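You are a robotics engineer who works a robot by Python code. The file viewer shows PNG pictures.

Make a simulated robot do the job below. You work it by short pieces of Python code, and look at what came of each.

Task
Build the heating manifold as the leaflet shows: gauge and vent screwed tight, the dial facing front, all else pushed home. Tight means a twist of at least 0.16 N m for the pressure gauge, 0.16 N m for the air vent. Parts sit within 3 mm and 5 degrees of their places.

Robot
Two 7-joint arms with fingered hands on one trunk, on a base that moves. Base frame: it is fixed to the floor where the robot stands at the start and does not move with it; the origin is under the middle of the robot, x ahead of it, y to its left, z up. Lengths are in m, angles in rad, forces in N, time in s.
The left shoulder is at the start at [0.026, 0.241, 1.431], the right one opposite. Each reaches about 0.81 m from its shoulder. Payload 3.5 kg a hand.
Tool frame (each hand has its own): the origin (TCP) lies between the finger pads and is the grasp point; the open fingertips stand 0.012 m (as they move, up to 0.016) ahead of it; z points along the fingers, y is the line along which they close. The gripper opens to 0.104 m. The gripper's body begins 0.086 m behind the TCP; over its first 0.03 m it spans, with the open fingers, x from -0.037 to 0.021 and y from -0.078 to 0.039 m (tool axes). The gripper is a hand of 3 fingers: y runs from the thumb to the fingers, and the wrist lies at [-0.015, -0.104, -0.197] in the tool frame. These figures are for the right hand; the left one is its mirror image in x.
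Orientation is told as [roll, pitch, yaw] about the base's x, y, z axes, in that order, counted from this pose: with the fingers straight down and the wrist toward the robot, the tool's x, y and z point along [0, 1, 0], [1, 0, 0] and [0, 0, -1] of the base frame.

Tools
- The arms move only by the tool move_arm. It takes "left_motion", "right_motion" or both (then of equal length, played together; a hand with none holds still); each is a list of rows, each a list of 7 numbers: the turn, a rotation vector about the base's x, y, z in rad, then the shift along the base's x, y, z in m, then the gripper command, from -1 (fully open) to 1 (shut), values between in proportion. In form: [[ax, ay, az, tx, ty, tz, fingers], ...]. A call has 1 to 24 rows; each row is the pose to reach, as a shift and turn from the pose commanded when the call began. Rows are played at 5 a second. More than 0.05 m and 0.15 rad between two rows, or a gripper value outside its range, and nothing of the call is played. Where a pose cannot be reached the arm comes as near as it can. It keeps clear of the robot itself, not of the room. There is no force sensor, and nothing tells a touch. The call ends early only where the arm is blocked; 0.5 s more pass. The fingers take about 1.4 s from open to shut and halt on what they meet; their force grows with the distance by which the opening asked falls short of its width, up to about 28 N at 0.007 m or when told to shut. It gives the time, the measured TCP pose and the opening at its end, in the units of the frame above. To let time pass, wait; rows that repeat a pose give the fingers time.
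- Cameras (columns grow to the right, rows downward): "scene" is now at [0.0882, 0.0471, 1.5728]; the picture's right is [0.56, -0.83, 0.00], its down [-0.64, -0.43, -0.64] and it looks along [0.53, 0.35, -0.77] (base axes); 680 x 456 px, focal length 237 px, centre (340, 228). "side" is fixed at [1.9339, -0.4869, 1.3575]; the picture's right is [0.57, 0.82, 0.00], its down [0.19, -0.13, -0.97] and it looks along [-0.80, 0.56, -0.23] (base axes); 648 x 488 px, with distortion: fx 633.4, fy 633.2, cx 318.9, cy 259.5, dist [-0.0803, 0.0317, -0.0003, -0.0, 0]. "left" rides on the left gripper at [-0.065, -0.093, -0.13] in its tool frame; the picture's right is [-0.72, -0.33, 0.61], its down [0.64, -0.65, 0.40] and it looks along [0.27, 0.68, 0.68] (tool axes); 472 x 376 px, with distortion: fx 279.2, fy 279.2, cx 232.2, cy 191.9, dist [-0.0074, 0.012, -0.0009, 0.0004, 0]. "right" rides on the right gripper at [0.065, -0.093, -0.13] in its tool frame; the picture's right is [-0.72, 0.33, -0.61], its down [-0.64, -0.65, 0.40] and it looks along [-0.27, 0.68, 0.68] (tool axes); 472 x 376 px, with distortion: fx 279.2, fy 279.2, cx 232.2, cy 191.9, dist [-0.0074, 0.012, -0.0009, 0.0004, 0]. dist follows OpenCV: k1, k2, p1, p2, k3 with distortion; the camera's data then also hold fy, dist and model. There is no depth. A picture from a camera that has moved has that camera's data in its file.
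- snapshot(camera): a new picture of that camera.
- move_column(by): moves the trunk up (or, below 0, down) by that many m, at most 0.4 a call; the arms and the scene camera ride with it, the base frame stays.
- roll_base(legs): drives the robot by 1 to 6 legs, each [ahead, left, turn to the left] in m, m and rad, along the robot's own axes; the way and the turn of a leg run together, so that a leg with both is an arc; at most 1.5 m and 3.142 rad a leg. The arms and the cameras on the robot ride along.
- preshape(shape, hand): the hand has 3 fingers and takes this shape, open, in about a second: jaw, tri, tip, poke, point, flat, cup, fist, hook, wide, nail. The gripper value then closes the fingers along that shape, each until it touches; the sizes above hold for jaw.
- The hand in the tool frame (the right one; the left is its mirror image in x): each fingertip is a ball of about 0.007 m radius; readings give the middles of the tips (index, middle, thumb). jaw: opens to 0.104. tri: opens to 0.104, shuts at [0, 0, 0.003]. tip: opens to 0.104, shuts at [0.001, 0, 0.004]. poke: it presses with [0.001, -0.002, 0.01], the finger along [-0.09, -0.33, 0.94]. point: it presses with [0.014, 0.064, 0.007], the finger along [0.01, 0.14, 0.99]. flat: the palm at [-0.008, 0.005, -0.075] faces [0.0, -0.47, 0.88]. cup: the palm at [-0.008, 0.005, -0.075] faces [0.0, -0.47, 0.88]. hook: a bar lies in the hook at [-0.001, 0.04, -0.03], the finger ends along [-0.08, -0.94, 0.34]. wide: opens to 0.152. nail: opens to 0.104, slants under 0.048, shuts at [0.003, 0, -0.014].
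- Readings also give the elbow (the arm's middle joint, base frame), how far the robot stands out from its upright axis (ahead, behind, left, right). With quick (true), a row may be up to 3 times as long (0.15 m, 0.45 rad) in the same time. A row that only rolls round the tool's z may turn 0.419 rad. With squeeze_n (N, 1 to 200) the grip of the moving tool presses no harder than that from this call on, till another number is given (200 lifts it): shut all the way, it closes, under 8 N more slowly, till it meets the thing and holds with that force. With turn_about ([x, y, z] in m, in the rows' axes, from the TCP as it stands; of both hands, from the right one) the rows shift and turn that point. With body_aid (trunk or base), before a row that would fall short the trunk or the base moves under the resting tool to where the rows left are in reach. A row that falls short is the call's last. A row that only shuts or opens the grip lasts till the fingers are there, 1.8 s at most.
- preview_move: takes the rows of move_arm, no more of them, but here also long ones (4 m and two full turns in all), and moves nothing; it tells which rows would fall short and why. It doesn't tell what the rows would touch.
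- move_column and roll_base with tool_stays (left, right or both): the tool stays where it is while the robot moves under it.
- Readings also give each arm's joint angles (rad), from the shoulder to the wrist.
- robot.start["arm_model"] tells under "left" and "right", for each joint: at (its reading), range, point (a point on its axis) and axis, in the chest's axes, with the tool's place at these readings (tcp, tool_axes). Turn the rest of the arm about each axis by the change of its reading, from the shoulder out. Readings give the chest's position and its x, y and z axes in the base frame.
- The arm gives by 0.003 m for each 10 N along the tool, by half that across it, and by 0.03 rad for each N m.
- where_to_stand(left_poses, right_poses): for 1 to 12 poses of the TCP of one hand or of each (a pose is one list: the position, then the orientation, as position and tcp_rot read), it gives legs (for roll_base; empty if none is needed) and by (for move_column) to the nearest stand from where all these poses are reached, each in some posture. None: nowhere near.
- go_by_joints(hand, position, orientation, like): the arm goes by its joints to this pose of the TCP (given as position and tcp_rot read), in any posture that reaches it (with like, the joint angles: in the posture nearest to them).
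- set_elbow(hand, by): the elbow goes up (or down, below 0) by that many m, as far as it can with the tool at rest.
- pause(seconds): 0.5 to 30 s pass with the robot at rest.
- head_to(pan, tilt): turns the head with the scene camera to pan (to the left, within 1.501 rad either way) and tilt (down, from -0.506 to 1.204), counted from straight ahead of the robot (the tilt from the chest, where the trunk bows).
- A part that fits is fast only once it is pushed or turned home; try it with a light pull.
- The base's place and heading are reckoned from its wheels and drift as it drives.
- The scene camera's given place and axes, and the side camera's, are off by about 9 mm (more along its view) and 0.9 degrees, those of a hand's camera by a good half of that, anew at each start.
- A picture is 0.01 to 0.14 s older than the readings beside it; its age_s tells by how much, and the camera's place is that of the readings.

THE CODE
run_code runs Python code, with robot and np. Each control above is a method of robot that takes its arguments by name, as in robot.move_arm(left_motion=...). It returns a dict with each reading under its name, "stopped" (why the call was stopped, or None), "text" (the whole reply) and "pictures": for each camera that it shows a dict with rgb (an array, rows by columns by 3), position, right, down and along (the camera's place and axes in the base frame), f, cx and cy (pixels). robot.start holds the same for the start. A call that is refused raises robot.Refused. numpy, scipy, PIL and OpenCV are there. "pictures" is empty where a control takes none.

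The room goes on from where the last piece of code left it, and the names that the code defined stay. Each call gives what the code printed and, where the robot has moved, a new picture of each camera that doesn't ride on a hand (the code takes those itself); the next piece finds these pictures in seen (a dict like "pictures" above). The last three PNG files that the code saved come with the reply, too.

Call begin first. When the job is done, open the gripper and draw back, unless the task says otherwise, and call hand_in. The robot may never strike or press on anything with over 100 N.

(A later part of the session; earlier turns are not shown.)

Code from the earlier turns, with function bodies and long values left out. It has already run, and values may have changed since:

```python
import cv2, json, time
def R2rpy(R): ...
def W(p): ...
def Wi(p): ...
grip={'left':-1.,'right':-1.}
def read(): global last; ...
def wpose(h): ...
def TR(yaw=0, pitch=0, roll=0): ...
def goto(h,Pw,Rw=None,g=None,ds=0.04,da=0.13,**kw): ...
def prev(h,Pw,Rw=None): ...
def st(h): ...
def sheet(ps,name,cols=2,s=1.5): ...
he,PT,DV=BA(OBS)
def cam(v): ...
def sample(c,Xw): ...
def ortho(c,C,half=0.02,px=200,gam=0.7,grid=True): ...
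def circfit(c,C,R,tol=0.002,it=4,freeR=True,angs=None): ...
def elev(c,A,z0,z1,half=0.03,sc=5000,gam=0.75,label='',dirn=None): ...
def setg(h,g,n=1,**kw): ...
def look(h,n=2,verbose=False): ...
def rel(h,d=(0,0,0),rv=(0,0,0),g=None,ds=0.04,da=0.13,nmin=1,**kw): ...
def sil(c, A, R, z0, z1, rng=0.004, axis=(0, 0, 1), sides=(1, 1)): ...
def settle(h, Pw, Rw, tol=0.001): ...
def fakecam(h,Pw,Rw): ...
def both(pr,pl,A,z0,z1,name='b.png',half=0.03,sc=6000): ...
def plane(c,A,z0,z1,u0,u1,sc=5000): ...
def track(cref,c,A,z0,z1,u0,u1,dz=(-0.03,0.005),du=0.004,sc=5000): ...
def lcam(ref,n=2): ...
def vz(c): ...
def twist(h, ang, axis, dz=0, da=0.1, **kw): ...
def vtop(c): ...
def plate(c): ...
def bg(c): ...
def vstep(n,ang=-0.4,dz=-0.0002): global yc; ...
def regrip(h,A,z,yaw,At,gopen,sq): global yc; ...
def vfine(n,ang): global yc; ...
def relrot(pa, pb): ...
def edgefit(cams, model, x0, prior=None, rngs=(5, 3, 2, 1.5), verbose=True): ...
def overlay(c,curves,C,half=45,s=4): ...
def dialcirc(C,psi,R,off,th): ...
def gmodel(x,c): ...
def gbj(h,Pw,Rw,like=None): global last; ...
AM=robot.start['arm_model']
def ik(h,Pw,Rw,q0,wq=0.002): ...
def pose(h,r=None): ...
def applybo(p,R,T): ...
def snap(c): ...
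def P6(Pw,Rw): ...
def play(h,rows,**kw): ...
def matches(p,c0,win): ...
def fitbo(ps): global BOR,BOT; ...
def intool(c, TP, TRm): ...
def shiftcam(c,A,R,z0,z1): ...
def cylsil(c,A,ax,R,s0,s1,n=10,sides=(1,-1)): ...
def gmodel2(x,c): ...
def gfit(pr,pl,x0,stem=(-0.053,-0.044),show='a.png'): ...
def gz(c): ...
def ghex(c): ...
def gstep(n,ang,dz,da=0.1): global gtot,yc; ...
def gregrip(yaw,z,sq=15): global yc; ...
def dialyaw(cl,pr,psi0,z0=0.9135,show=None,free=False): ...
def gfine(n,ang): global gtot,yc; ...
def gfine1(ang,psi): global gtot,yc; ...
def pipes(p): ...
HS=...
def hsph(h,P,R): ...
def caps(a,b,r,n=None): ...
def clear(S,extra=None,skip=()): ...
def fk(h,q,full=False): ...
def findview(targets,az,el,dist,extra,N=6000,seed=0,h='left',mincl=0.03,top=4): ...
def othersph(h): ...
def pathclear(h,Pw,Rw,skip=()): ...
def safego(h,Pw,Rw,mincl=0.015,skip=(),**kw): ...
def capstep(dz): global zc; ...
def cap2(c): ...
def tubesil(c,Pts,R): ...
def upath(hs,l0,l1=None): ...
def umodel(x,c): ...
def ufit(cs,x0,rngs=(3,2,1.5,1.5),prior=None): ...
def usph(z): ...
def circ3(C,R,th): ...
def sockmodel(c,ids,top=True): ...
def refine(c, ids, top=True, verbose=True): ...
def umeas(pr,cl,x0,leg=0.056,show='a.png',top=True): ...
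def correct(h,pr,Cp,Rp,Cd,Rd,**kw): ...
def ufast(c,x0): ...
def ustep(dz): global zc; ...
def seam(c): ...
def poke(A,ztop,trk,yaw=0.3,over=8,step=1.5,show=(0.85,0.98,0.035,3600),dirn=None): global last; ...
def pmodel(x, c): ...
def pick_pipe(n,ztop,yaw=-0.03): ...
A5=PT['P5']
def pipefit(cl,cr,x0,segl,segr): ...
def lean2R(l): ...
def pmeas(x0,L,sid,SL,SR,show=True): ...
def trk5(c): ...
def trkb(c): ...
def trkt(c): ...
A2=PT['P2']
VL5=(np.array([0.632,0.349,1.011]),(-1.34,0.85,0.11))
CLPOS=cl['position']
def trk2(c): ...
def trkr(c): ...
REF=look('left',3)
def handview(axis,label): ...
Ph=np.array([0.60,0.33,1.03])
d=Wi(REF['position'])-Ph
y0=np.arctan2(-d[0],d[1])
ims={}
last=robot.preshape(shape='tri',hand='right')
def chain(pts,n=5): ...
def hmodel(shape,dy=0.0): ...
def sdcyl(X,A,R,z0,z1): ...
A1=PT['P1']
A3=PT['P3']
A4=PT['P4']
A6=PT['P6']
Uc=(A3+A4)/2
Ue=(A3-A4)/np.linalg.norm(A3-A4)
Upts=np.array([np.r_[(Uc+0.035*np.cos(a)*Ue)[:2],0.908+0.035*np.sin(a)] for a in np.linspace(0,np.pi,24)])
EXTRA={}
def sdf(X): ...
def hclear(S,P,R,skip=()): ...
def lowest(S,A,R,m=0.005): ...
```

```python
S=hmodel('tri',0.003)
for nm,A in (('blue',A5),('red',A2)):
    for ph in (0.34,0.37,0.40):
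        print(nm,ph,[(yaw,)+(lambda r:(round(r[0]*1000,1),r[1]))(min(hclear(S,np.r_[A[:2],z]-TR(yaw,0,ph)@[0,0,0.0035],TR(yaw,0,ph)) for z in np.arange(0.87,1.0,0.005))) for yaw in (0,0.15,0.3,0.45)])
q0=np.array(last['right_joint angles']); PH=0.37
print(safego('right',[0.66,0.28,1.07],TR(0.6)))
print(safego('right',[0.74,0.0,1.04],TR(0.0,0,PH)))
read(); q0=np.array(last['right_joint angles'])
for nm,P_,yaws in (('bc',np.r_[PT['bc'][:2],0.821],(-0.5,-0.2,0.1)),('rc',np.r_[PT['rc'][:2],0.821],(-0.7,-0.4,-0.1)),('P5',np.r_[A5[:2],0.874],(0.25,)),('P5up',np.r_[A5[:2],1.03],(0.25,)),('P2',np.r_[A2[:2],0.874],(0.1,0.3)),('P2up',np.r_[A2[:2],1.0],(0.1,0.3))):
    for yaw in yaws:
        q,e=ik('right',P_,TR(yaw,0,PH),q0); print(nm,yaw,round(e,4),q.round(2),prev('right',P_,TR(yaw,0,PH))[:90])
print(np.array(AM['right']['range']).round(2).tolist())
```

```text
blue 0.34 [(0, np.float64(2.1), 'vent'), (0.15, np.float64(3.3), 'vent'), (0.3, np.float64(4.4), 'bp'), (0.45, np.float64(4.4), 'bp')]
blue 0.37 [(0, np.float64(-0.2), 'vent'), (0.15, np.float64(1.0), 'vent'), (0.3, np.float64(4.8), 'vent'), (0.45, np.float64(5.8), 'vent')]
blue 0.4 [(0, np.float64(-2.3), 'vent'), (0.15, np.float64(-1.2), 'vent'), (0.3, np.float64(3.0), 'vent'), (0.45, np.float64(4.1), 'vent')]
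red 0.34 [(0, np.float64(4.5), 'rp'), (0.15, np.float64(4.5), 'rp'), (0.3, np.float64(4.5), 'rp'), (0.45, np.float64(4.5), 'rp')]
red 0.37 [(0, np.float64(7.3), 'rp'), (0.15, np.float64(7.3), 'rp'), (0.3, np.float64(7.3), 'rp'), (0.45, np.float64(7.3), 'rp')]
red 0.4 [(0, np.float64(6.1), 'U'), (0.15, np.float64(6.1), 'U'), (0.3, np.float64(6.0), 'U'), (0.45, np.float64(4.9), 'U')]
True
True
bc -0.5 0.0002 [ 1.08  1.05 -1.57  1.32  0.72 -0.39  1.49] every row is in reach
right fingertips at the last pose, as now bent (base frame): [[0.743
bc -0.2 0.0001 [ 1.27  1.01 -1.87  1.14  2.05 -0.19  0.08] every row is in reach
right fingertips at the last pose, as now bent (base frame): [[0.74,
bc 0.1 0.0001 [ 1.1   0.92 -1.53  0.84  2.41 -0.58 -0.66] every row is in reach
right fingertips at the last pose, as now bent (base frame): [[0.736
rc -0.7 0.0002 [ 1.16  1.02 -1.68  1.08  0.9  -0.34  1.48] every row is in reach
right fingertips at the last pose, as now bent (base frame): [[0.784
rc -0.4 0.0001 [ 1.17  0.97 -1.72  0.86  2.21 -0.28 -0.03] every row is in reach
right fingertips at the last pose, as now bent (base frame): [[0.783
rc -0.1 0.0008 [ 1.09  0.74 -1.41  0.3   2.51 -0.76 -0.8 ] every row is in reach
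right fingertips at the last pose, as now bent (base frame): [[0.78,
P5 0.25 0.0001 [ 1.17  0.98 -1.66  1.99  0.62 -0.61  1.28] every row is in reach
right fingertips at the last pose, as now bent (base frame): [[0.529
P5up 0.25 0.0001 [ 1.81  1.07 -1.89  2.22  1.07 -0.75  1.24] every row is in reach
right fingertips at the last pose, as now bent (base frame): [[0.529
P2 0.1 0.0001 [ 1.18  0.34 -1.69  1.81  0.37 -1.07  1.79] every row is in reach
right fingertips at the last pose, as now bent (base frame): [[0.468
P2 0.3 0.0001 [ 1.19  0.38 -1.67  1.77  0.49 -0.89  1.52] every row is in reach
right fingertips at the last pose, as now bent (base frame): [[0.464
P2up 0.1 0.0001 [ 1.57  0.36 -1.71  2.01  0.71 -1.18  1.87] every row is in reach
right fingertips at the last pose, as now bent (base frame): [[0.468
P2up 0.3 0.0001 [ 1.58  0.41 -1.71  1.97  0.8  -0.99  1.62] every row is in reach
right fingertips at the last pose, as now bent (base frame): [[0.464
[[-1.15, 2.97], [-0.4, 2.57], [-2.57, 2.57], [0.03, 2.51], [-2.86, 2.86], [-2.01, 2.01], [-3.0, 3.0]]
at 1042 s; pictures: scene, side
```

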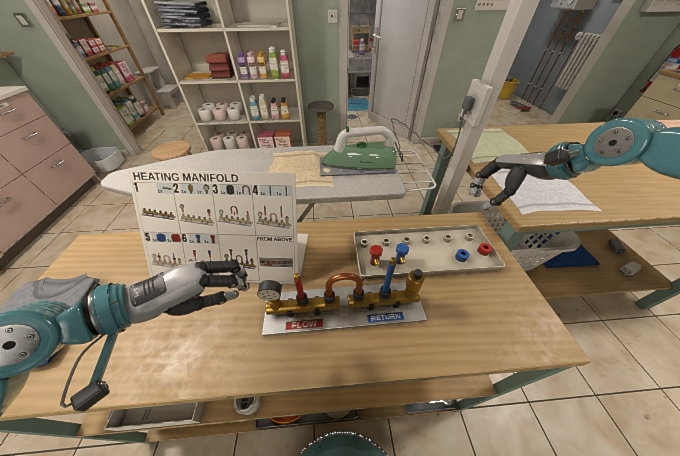

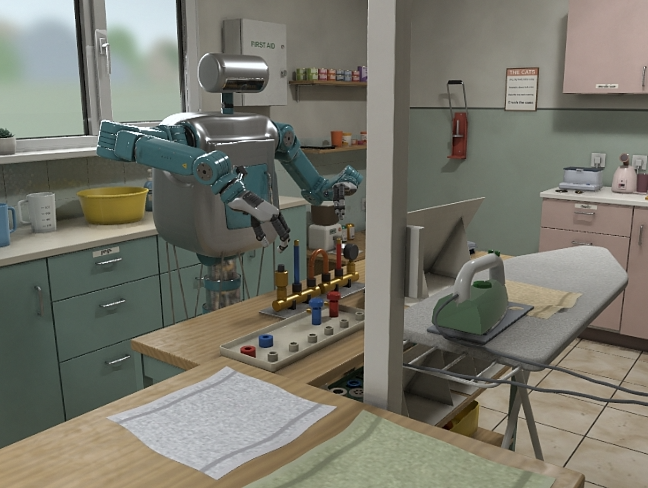

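```python
setg('right',0.0); Cb=PT['bc'].copy(); print(Cb); Rb=TR(-0.7,0,PH)
print(safego('right',[Cb[0],Cb[1],0.93],Rb)); read(); p1=look('right',3)
goto('right',[Cb[0],Cb[1],0.86],Rb,ds=0.02); read(); p2=look('right',3); st('right')
sheet([p2['rgb']],'b.png',1,2)
sheet([ortho(cam(p),Cb,0.03,450) for p in (p1,p2)]+[elev(cam(p2),Cb,0.78,0.87,0.045,5000)],'a.png',3,1)
```

```text
[ 0.7448 -0.04    0.8237]
True
right [ 0.7429 -0.0383  0.8586] rpy [ 0.365   0.006  -0.6959] w 0.0502 q [1.497, 1.079, -2.042, 1.531, 0.557, -0.583, 2.026] elb [ 0.398  -0.1189  1.2005] chest [0.2201 0.3777 1.2454]
at 1047 s; pictures: scene, side, b.png, a.png
```

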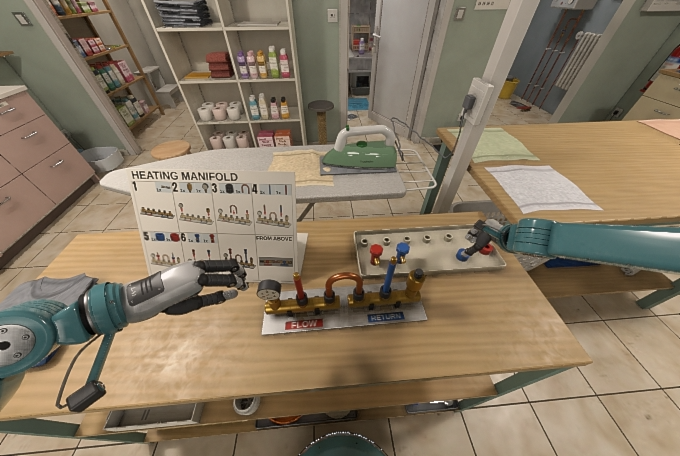

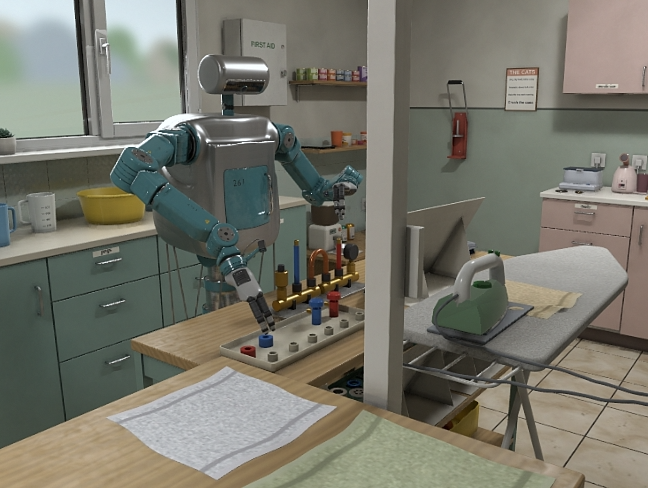

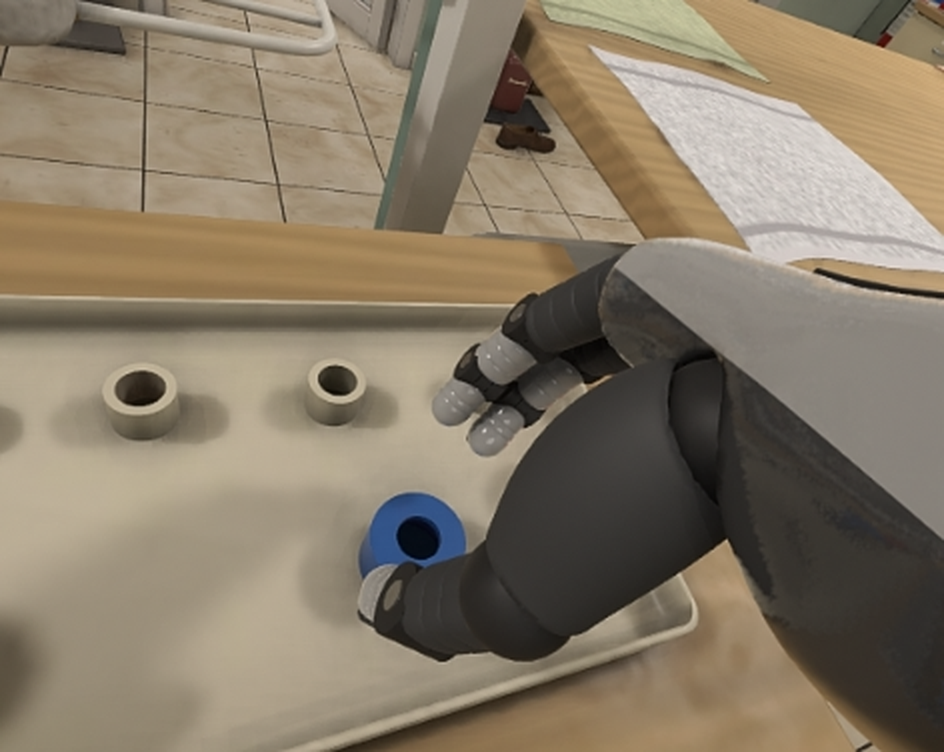

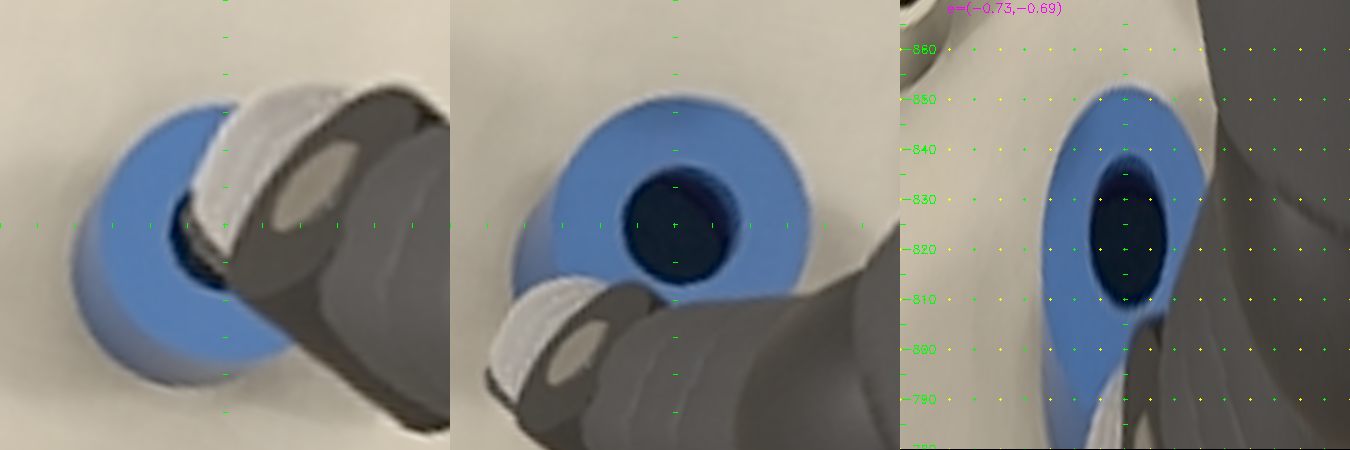

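```python
C,R_,q=circfit(cam(p2),Cb,0.0078,0.0015); print(C,R_,q)
def pick_collar(C,Rb,sq=12):
    Pg=np.r_[C[:2],0]-Rb@np.array([0,0.0008,0.004]); Pg[2]=0.8207
    goto('right',Pg+[0,0,0.02],Rb,ds=0.01); settle('right',Pg+[0,0,0.02],Rb)
    rel('right',[0,0,-0.016],ds=0.005); settle('right',Pg+[0,0,0.004],Rb,0.0006); rel('right',[0,0,-0.004]); read(); p0=look('right',2); print('at',(p0['TP']-Pg)*1000)
    setg('right',1,squeeze_n=sq); read(); p1=look('right',2); print(last['right_grip_width'],last['right_fingertips'],(p1['TP']-Pg)*1000)
    rel('right',[0,0,0.03],ds=0.006); read(); p2=look('right',2); print(last['right_grip_width'],last['right_fingertips'])
    sheet([p['rgb'][150:330,120:300] for p in (p0,p1,p2)],'a.png',3,2.6); return p0,p1,p2
pc=pick_collar(C,Rb)
```

```text
[ 0.7447 -0.041   0.8237] 0.007712387272680124 0.9428571428571428
err mm [-2.0589  1.3003  0.0592] mrad [ 0.9719  2.3352 -2.4457]
  now [ 0.6374 -0.2564  0.3706] [0.902  2.0825 5.9014]
err mm [ 0.2333 -0.1847 -0.0149] mrad [0.931  0.9555 5.0839]
at [-0.9056  1.3119  0.3897]
0.0267 [[0.0088, 0.0198, 0.0044], [-0.0085, 0.0191, 0.0045], [0.0002, -0.0221, 0.003]] [-0.8539  1.3412  0.421 ]
0.0269 [[0.0088, 0.0198, 0.0044], [-0.0085, 0.0191, 0.0045], [0.0002, -0.0221, 0.003]]
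at 1056 s; pictures: scene, side, a.png
```

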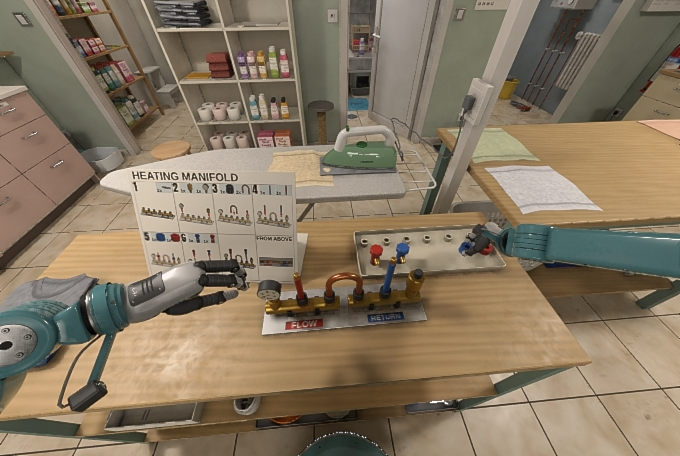

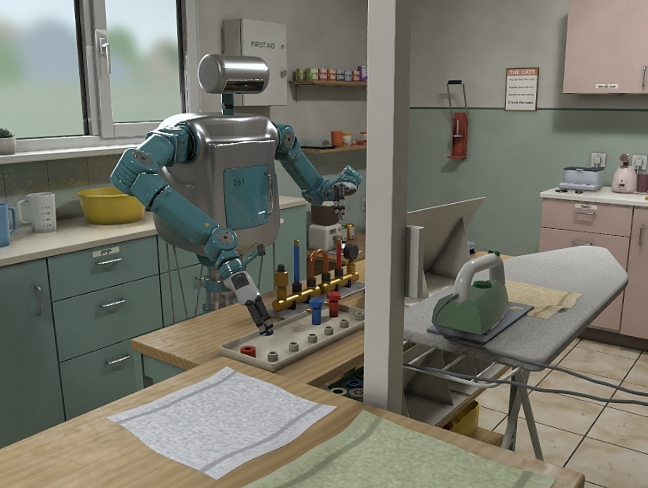

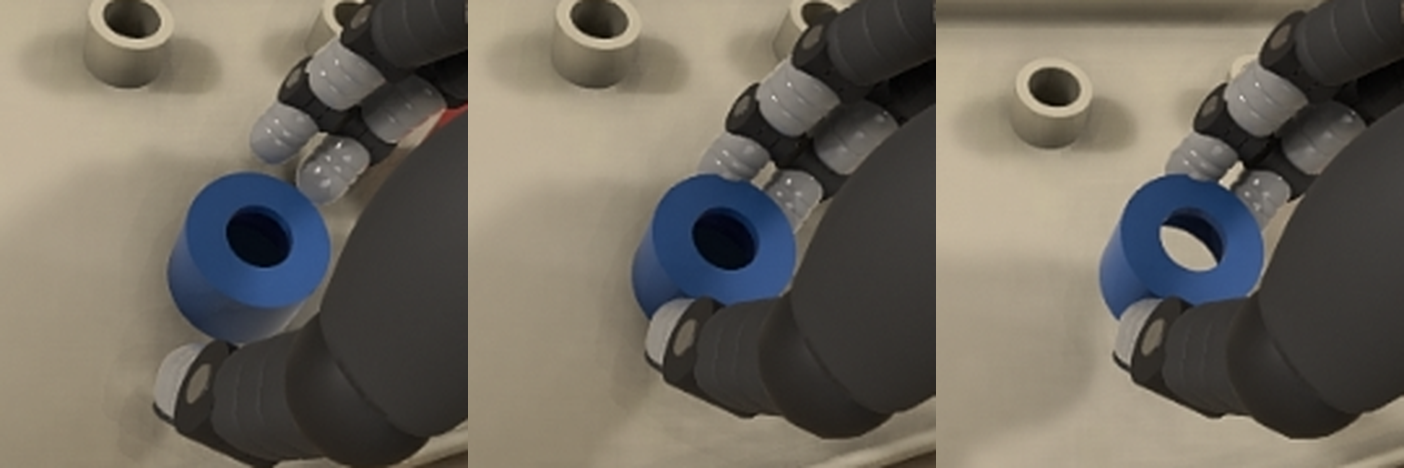

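```python
def collar_in_hand(pc):
    out=[]
    for p,z in ((pc[1],0.8237),(pc[2],0.8237+pc[2]['TP'][2]-pc[1]['TP'][2])):
        C0=np.r_[(p['TP']+p['TR']@[0,0,0.004])[:2],z]; C_,R_,q=circfit(cam(p),C0,0.0077,0.0025); C_,R_,q=circfit(cam(p),C_,0.0077,0.001)
        out.append(p['TR'].T@(C_-p['TP'])); print(C_,R_,q,out[-1]*1000)
    return out[-1],pc[1]['TR'].T@np.array([0,0,1.])
CT,CAx=collar_in_hand(pc)
rel('right',[0,0,0.10],ds=0.025); read()
R5=TR(0.4,0,PH)
print(safego('right',[0.72,0.02,1.045],TR(-0.2,0,PH),ds=0.03))
Pt=np.r_[A5[:2],1.04]-R5@CT
print(safego('right',Pt+[0,0,0.01],R5,ds=0.03,mincl=0.005))
print(safego('left',VL5[0]+[-0.01,0.02,0.02],TR(*VL5[1]),mincl=0.012))
read(); st('right'); st('left'); REF=look('left',4); pr=look('right',3); sheet([REF['rgb'],pr['rgb']],'a.png',2,1.6)
```

```text
[ 0.7442 -0.0395  0.8237] 0.007824998704993173 0.9846153846153847 [ 2.6224  1.0339 -1.7455]
[ 0.7426 -0.0389  0.8532] 0.007188527939683836 0.7536231884057971 [ 2.5758 -0.3104 -1.769 ]
True
True
True
right [0.6223 0.2315 1.0463] rpy [0.367  0.001  0.4001] w 0.0269 q [1.97, 1.061, -1.998, 2.173, 1.353, -0.653, 0.937] elb [ 0.4036 -0.1168  1.2833] chest [0.2213 0.3754 1.247 ]
left [0.6232 0.3695 1.0325] rpy [ 0.108  -0.855  -1.3409] w 0.0102 q [0.408, 0.421, -0.485, 1.986, 1.491, -0.768, -0.874] elb [0.3509 0.727  0.985 ] chest [0.2213 0.3754 1.247 ]
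at 1063 s; pictures: scene, side, a.png
```

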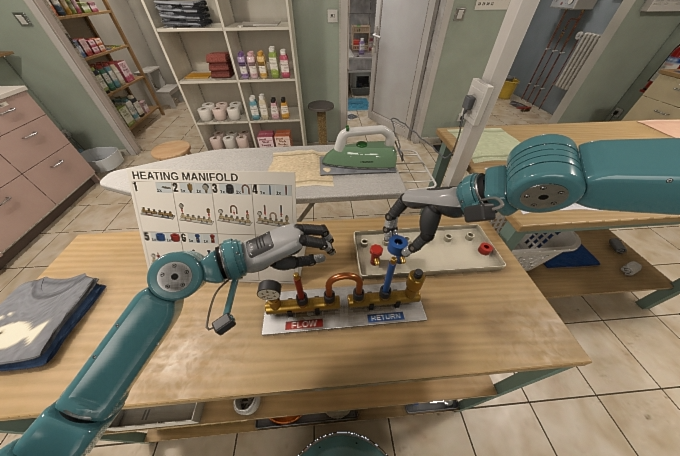

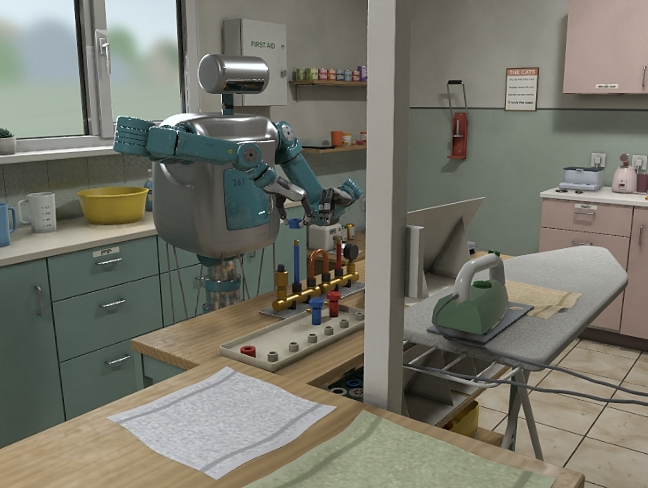

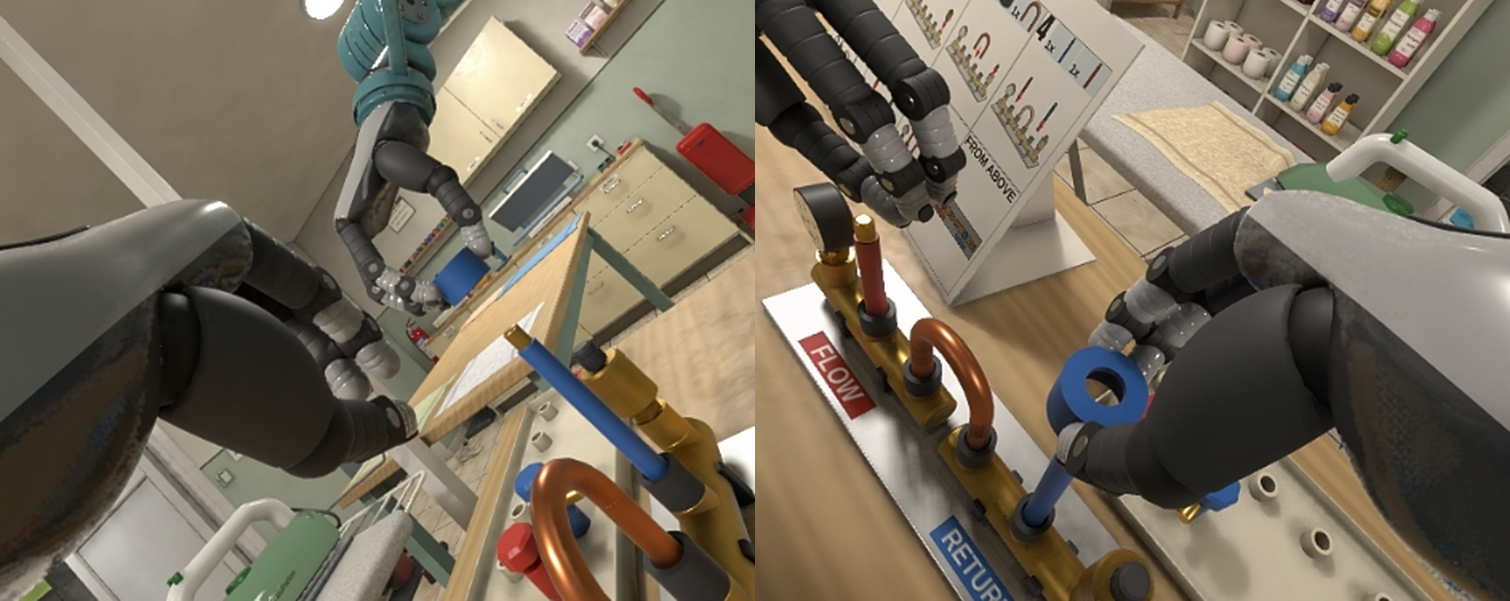

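```python
def cmodel(x,c):
    Rm=lean2R(x[3:5]); ax=Rm[:,2]; o=Wi(c['position']); a=np.arctan2(o[1]-x[1],o[0]-x[0]); out=[]
    cir=lambda R,s,th:(x[:3]+ax*s+(R*np.c_[np.cos(th),np.sin(th),0*th])@Rm.T,0)
    if c['kind']=='L':
        out.append(cir(0.017,-0.021,a+np.linspace(-1.1,1.1,12)))
        out.append(cir(0.017,0,a+(np.pi if o[2]>x[2] else 0)+np.linspace(-0.9,0.9,10)))
        out+=cylsil(c,x[:3],ax,0.017,-0.020,-0.016,4)
    else:
        out.append(cir(0.0078,0,a+np.linspace(-1.7,1.7,16)))
        out.append(cir(0.017,0,a+np.pi+np.linspace(-0.4,1.5,14)))
        out+=cylsil(c,x[:3],ax,0.017,-0.019,-0.002,8,sides=(-1,))
    return out
def pipecam(c,A,z0,z1,R=0.0071):
    e,o,r_,s_,M=sil(c,A[:2],R,z0,z1,0.003); c=dict(c); c['position']=c['position']-W(e*o); return c,o
def cmeas(A,ztip,CT,show=True):
    read(); pr=look('right',3); cl=lcam(REF,3); cl['position']=CLPOS; cr=cam(pr); cr,o=pipecam(cr,A,0.885,0.915); cl=dict(cl,kind='L'); cr=dict(cr,kind='R')
    x0=np.r_[pr['TP']+pr['TR']@CT,(pr['TR']@CAx)[:2]]
    x=edgefit([cl,cr],cmodel,x0,prior=[0.002]*3+[0.05]*2,rngs=(3,2,1.5,1.2))
    print('top-tip mm',((x[:3]-np.r_[A[:2],ztip])*1000).round(1),'pred',((x0[:3]-np.r_[A[:2],ztip])*1000).round(1),'lean',x[3:].round(3),x0[3:].round(3),'rcam pipe off',round(o*1000,2))
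    if show: sheet([overlay(c,cmodel(x,c),x[:3]-[0,0,0.015],half=50,s=5) for c in (cl,cr)]+[elev(cl,A,ztip-0.05,ztip+0.05,0.05,5000)],'a.png',3,1)
    return x,pr,cl,cr
cl,o=pipecam(cam(REF),A5,0.955,0.978); print(o); CLPOS=cl['position']
correct('right',pr,pr['TP']+pr['TR']@CT,lean2R((pr['TR']@CAx)[:2]),np.r_[A5[:2],1.020],np.eye(3))
x,pr,cl,cr=cmeas(A5,0.9945,CT)
```

```text
0.00010000000000000807
correct [  2.9806  -1.4873 -28.395 ] [ 2.8631 -1.4512  0.    ]
fit [ 0.6244  0.2328  1.0257  0.0379 -0.0522] inl 0.92 sd [0.0001 0.0001 0.0001 0.0078 0.0073]
top-tip mm [ 0.2  2.1 31.2] pred [ 0.6  2.1 28.5] lean [ 0.038 -0.052] [0.001 0.004] rcam pipe off 0.05
at 1065 s; pictures: scene, side, a.png
```

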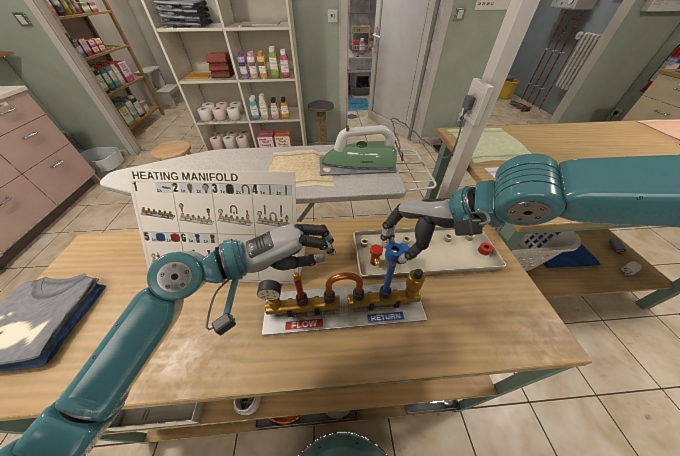

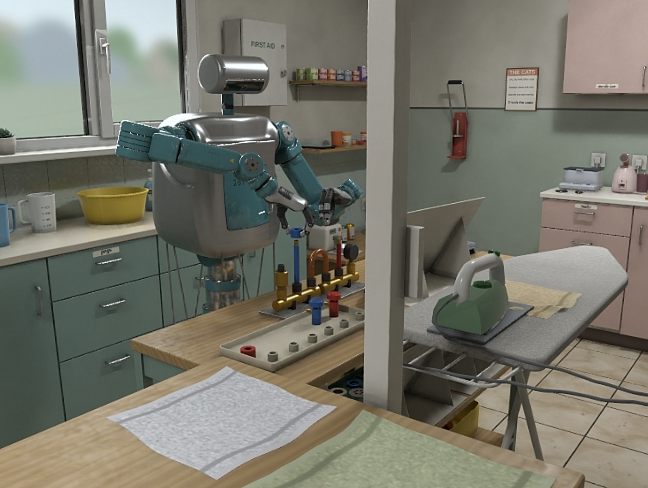

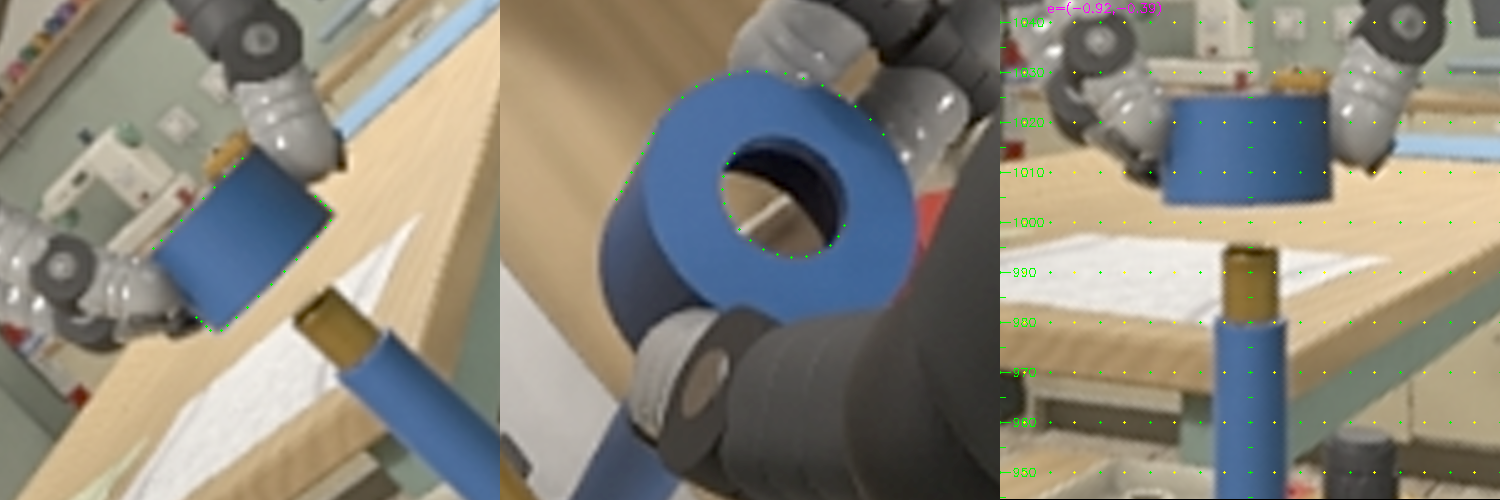

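```python
def upd(x,pr): return pr['TR'].T@(x[:3]-pr['TP']),pr['TR'].T@lean2R(x[3:])[:,2]
CT,CAx=upd(x,pr); print(CT*1000,CAx)
correct('right',pr,x[:3],lean2R(x[3:]),np.r_[A5[:2],1.004],lean2R(x[3:]*0.65))
x,pr,cl,cr=cmeas(A5,0.9945,CT); print(R2rpy(pr['TR']))
```

```text
[ 3.6659 -0.736  -4.2465] [ 0.2999  0.0138 -0.9539]
correct [ -0.1336  -2.1483 -21.6672] [-18.207  -13.2006  -0.    ]
fit [ 0.6249  0.23    1.0027  0.0344 -0.0507] inl 0.95 sd [0.0001 0.0001 0.0001 0.0077 0.0077]
top-tip mm [ 0.6 -0.7  8.2] pred [ 0.6 -0.7  8.3] lean [ 0.034 -0.051] [ 0.031 -0.043] rcam pipe off 0.05
[ 0.3564 -0.0024  0.3996]
at 1067 s; pictures: scene, side, a.png
```

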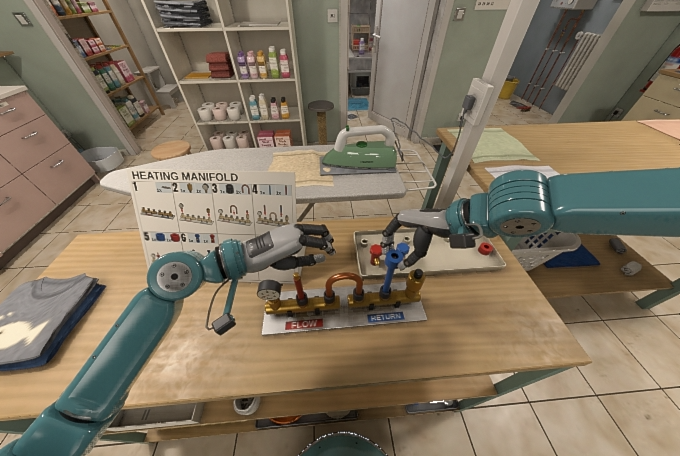

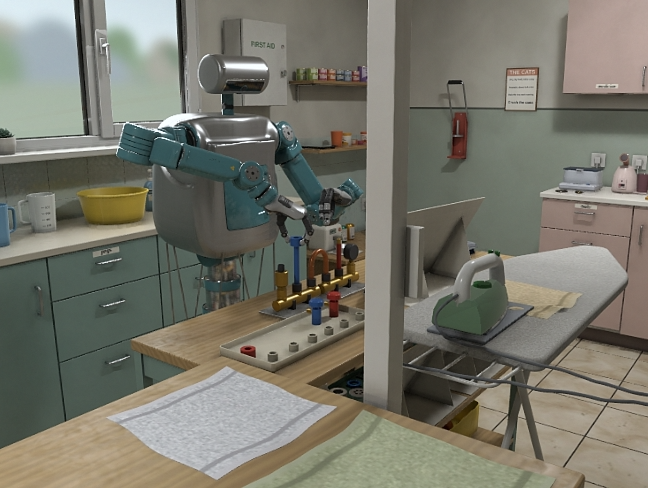

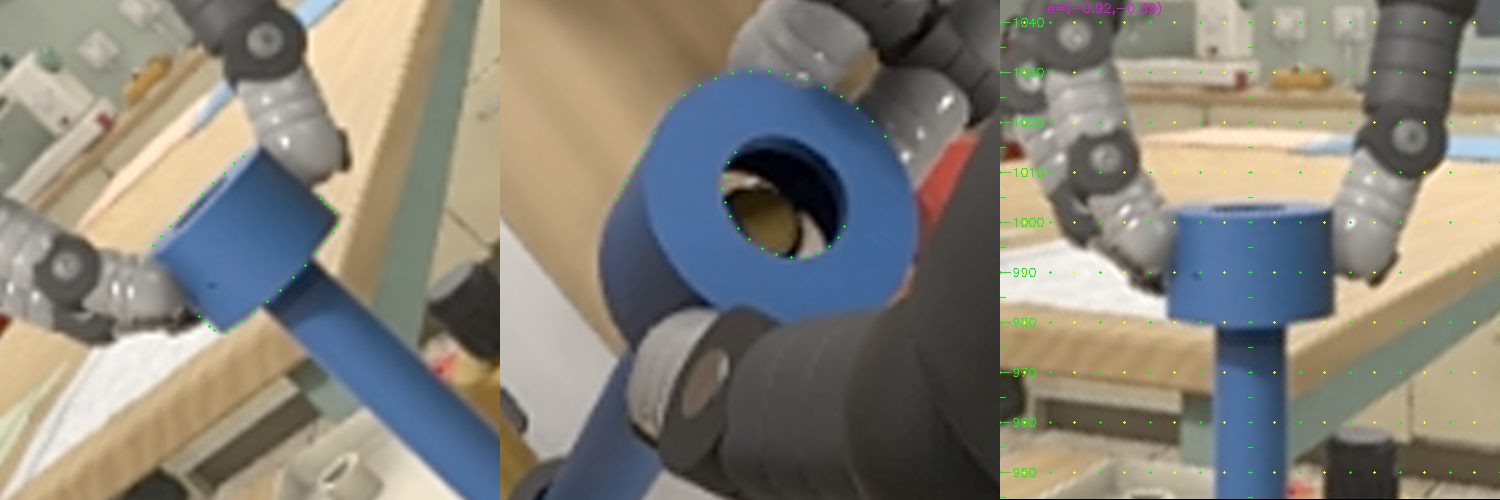

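```python
rel('right',[-0.0005,0.0006,-0.004]); rel('right',[0,0,-0.006],ds=0.003)
x,pr,cl,cr=cmeas(A5,0.9945,CT,show=False)
if (x[2]<0.995):
    rel('right',[A5[0]-x[0],A5[1]-x[1],0.9855-x[2]],ds=0.003); x,pr,cl,cr=cmeas(A5,0.9945,CT)
```

```text
fit [ 0.6248  0.2299  0.9938  0.0339 -0.0515] inl 0.95 sd [0.0001 0.0001 0.0001 0.0079 0.0075]
top-tip mm [ 0.6 -0.8 -0.7] pred [ 0.3 -0.4 -0.5] lean [ 0.034 -0.052] [ 0.03  -0.043] rcam pipe off 0.0
fit [ 0.6242  0.2316  0.9847  0.0393 -0.0415] inl 0.89 sd [0.0001 0.0001 0.0001 0.0076 0.0076]
top-tip mm [-0.1  0.9 -9.8] pred [-0.2  0.9 -9.5] lean [ 0.039 -0.041] [ 0.031 -0.043] rcam pipe off 0.2
at 1070 s; pictures: scene, side, a.png
```

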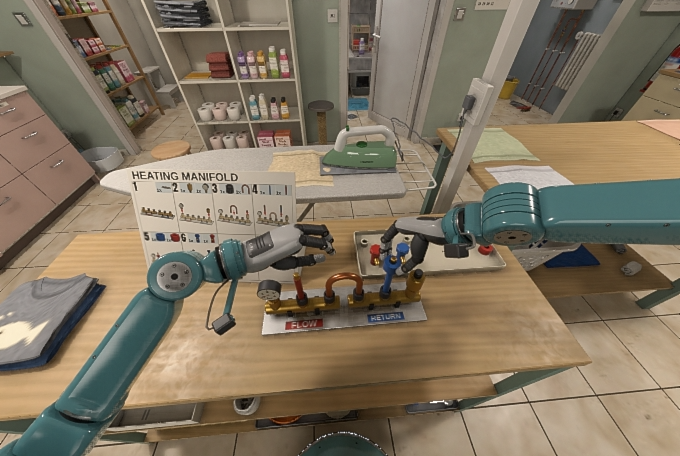

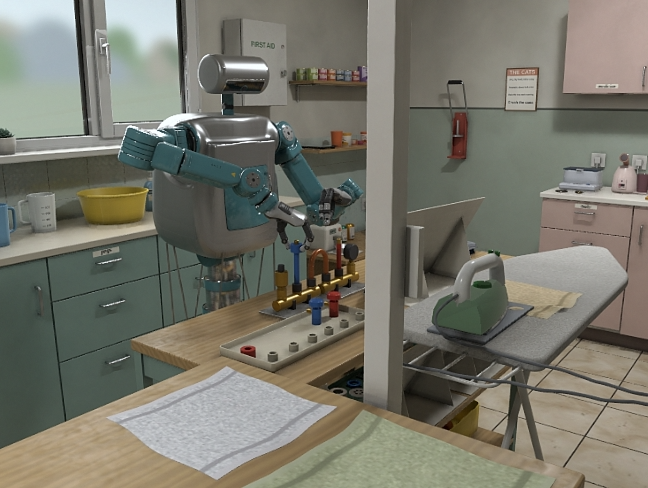

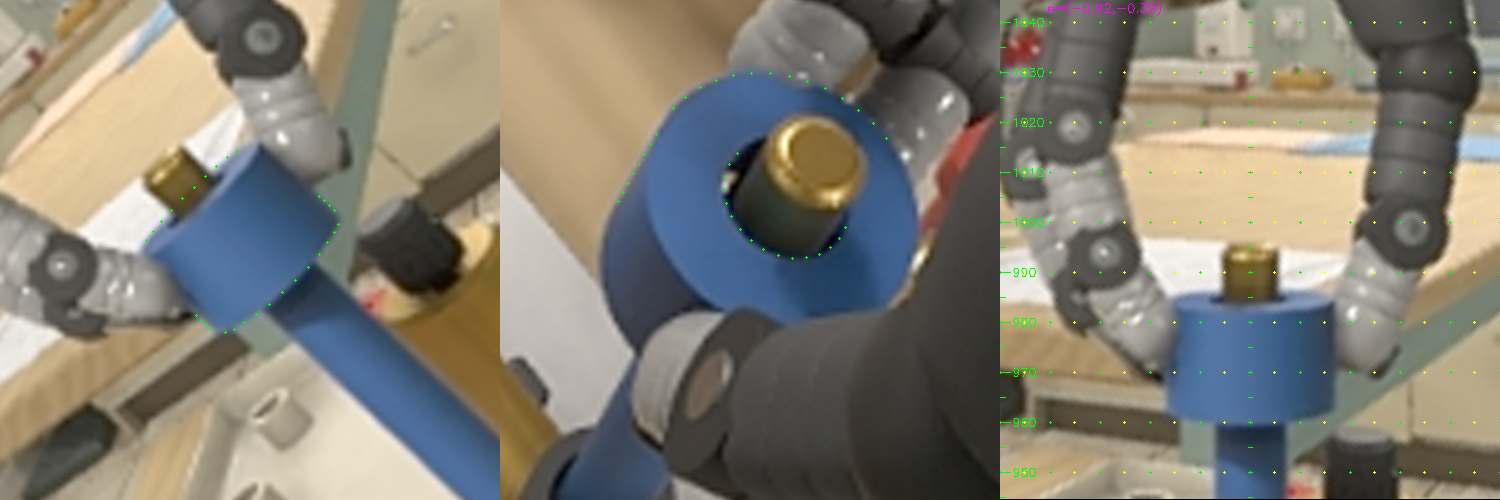

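```python
rel('right',[0,-0.0008,0]); x,pr,cl,cr=cmeas(A5,0.9945,CT,show=False)
z0=x[2]; zc=0
for k in range(4):
    d=np.array(A5[:2])-x[:2]; d=d*0.6 if np.linalg.norm(d)>0.0004 and k<2 else d*0
    rel('right',[d[0],d[1],-0.0025]); zc-=0.0025; x,pr,cl,cr=cmeas(A5,0.9945,CT,show=True); print('   lag',round((x[2]-z0-zc)*1000,1))
    if x[2]-z0-zc>0.0018: break
```

```text
fit [ 0.6243  0.2304  0.9847  0.0362 -0.0464] inl 0.86 sd [0.0001 0.0001 0.0001 0.0079 0.0073]
top-tip mm [ 0.  -0.3 -9.8] pred [-0.3 -0.2 -9.4] lean [ 0.036 -0.046] [ 0.031 -0.042] rcam pipe off 0.1
fit [ 0.6241  0.2309  0.9828  0.0379 -0.0268] inl 0.96 sd [0.0001 0.0001 0.0001 0.0089 0.0071]
top-tip mm [ -0.2   0.2 -11.7] pred [ -0.2  -0.1 -11.7] lean [ 0.038 -0.027] [ 0.031 -0.043] rcam pipe off 0.2
   lag 0.7
fit [ 0.6238  0.23    0.9807  0.0348 -0.0391] inl 0.92 sd [0.0001 0.0001 0.0001 0.0079 0.0079]
top-tip mm [ -0.4  -0.8 -13.8] pred [ -1.1   0.  -13.5] lean [ 0.035 -0.039] [ 0.031 -0.043] rcam pipe off -0.65
   lag 1.0
fit [ 0.6241  0.2296  0.9777  0.0364 -0.0281] inl 0.85 sd [0.0001 0.0001 0.0001 0.0084 0.0077]
top-tip mm [ -0.2  -1.1 -16.8] pred [ -0.9  -0.8 -16.3] lean [ 0.036 -0.028] [ 0.031 -0.043] rcam pipe off -0.4
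   lag 0.5
fit [ 0.624   0.2297  0.9753  0.0305 -0.0365] inl 0.86 sd [0.0001 0.0001 0.0001 0.009  0.0086]
top-tip mm [ -0.2  -1.  -19.2] pred [ -1.1  -0.6 -18.8] lean [ 0.031 -0.037] [ 0.031 -0.043] rcam pipe off -0.25
   lag 0.6
at 1075 s; pictures: scene, side, a.png
```

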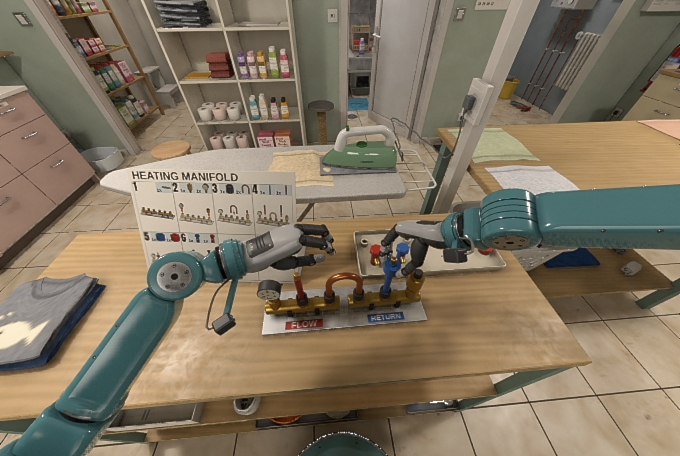

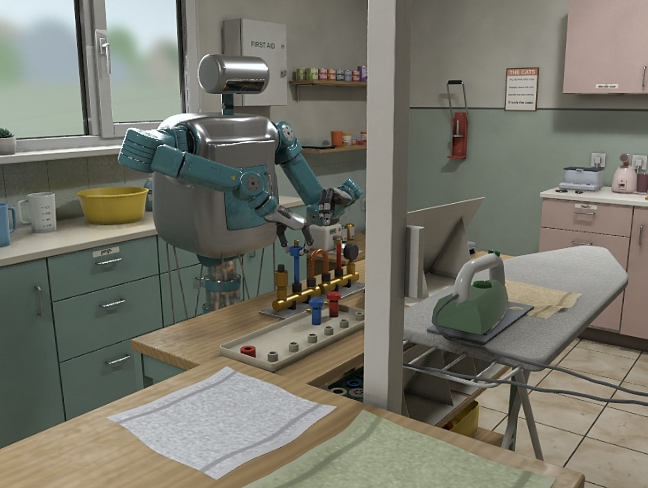

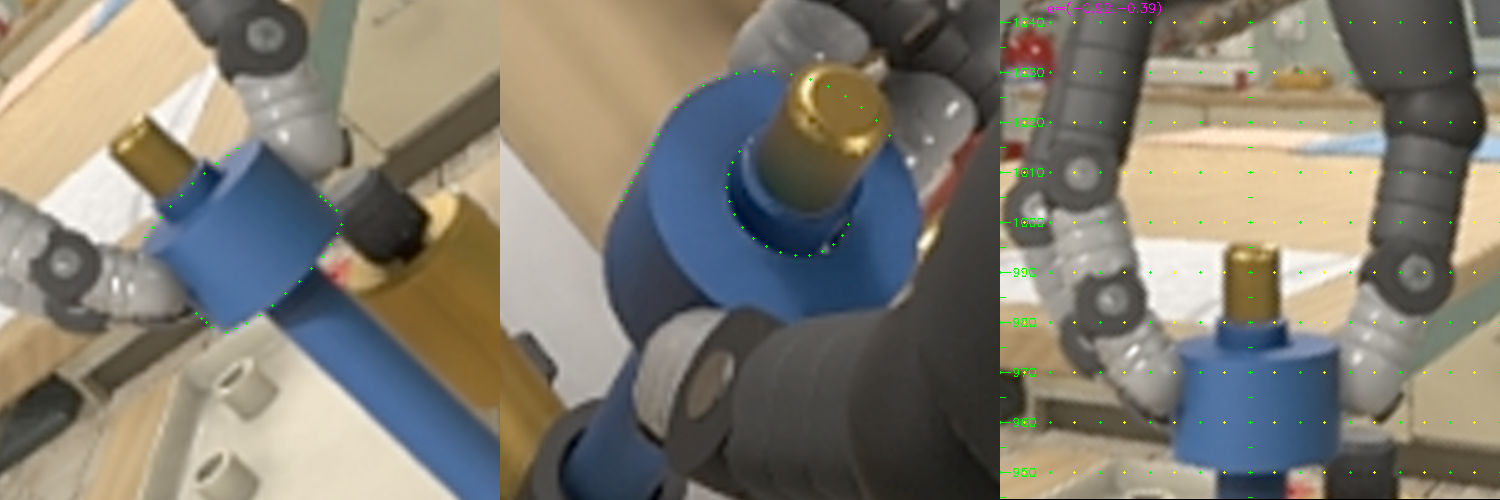

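```python
def slide(A,ztarget,step=0.012,show=(0.85,1.02,0.07,2800)):
    log=[]
    for k in range(14):
        read(); p=look('right',1); Cp=p['TP']+p['TR']@CT; d=np.r_[A[:2],ztarget]-Cp
        c=lcam(REF,1); c['position']=CLPOS; log.append(elev(c,A,*show)); print('top',Cp.round(4),'off',(-d[:2]*1000).round(1),'roll',R2rpy(p['TR']).round(3),'w',last['right_grip_width'],last['stopped'])
        if k and abs(Cp[2]-zexp)>0.003: print('LAG'); break
        if d[2]>-0.001: break
        dz=max(d[2],-step); rel('right',[d[0]*0.7,d[1]*0.7,dz],ds=0.005); zexp=Cp[2]+dz
    return log,p
log,p=slide(A5,0.928)
sheet(log[-2:]+[cv2.resize(p['rgb'],(598,476))],'a.png',3,1)
```

```text
top [0.6232 0.2302 0.9757] off [-1.1 -0.5] roll [ 0.356 -0.002  0.4  ] w 0.0266 None
top [0.6238 0.2304 0.9635] off [-0.4 -0.3] roll [ 0.356 -0.002  0.4  ] w 0.0266 None
top [0.6249 0.2314 0.9523] off [0.7 0.7] roll [ 0.352 -0.009  0.4  ] w 0.0265 None
top [0.6245 0.2303 0.939 ] off [ 0.3 -0.4] roll [ 0.352 -0.009  0.4  ] w 0.0264 None
top [0.6244 0.2297 0.9295] off [ 0.1 -1. ] roll [ 0.352 -0.008  0.399] w 0.0264 None
top [0.6245 0.2311 0.9281] off [0.2 0.3] roll [ 0.351 -0.008  0.399] w 0.0264 None
at 1083 s; pictures: scene, side, a.png
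```

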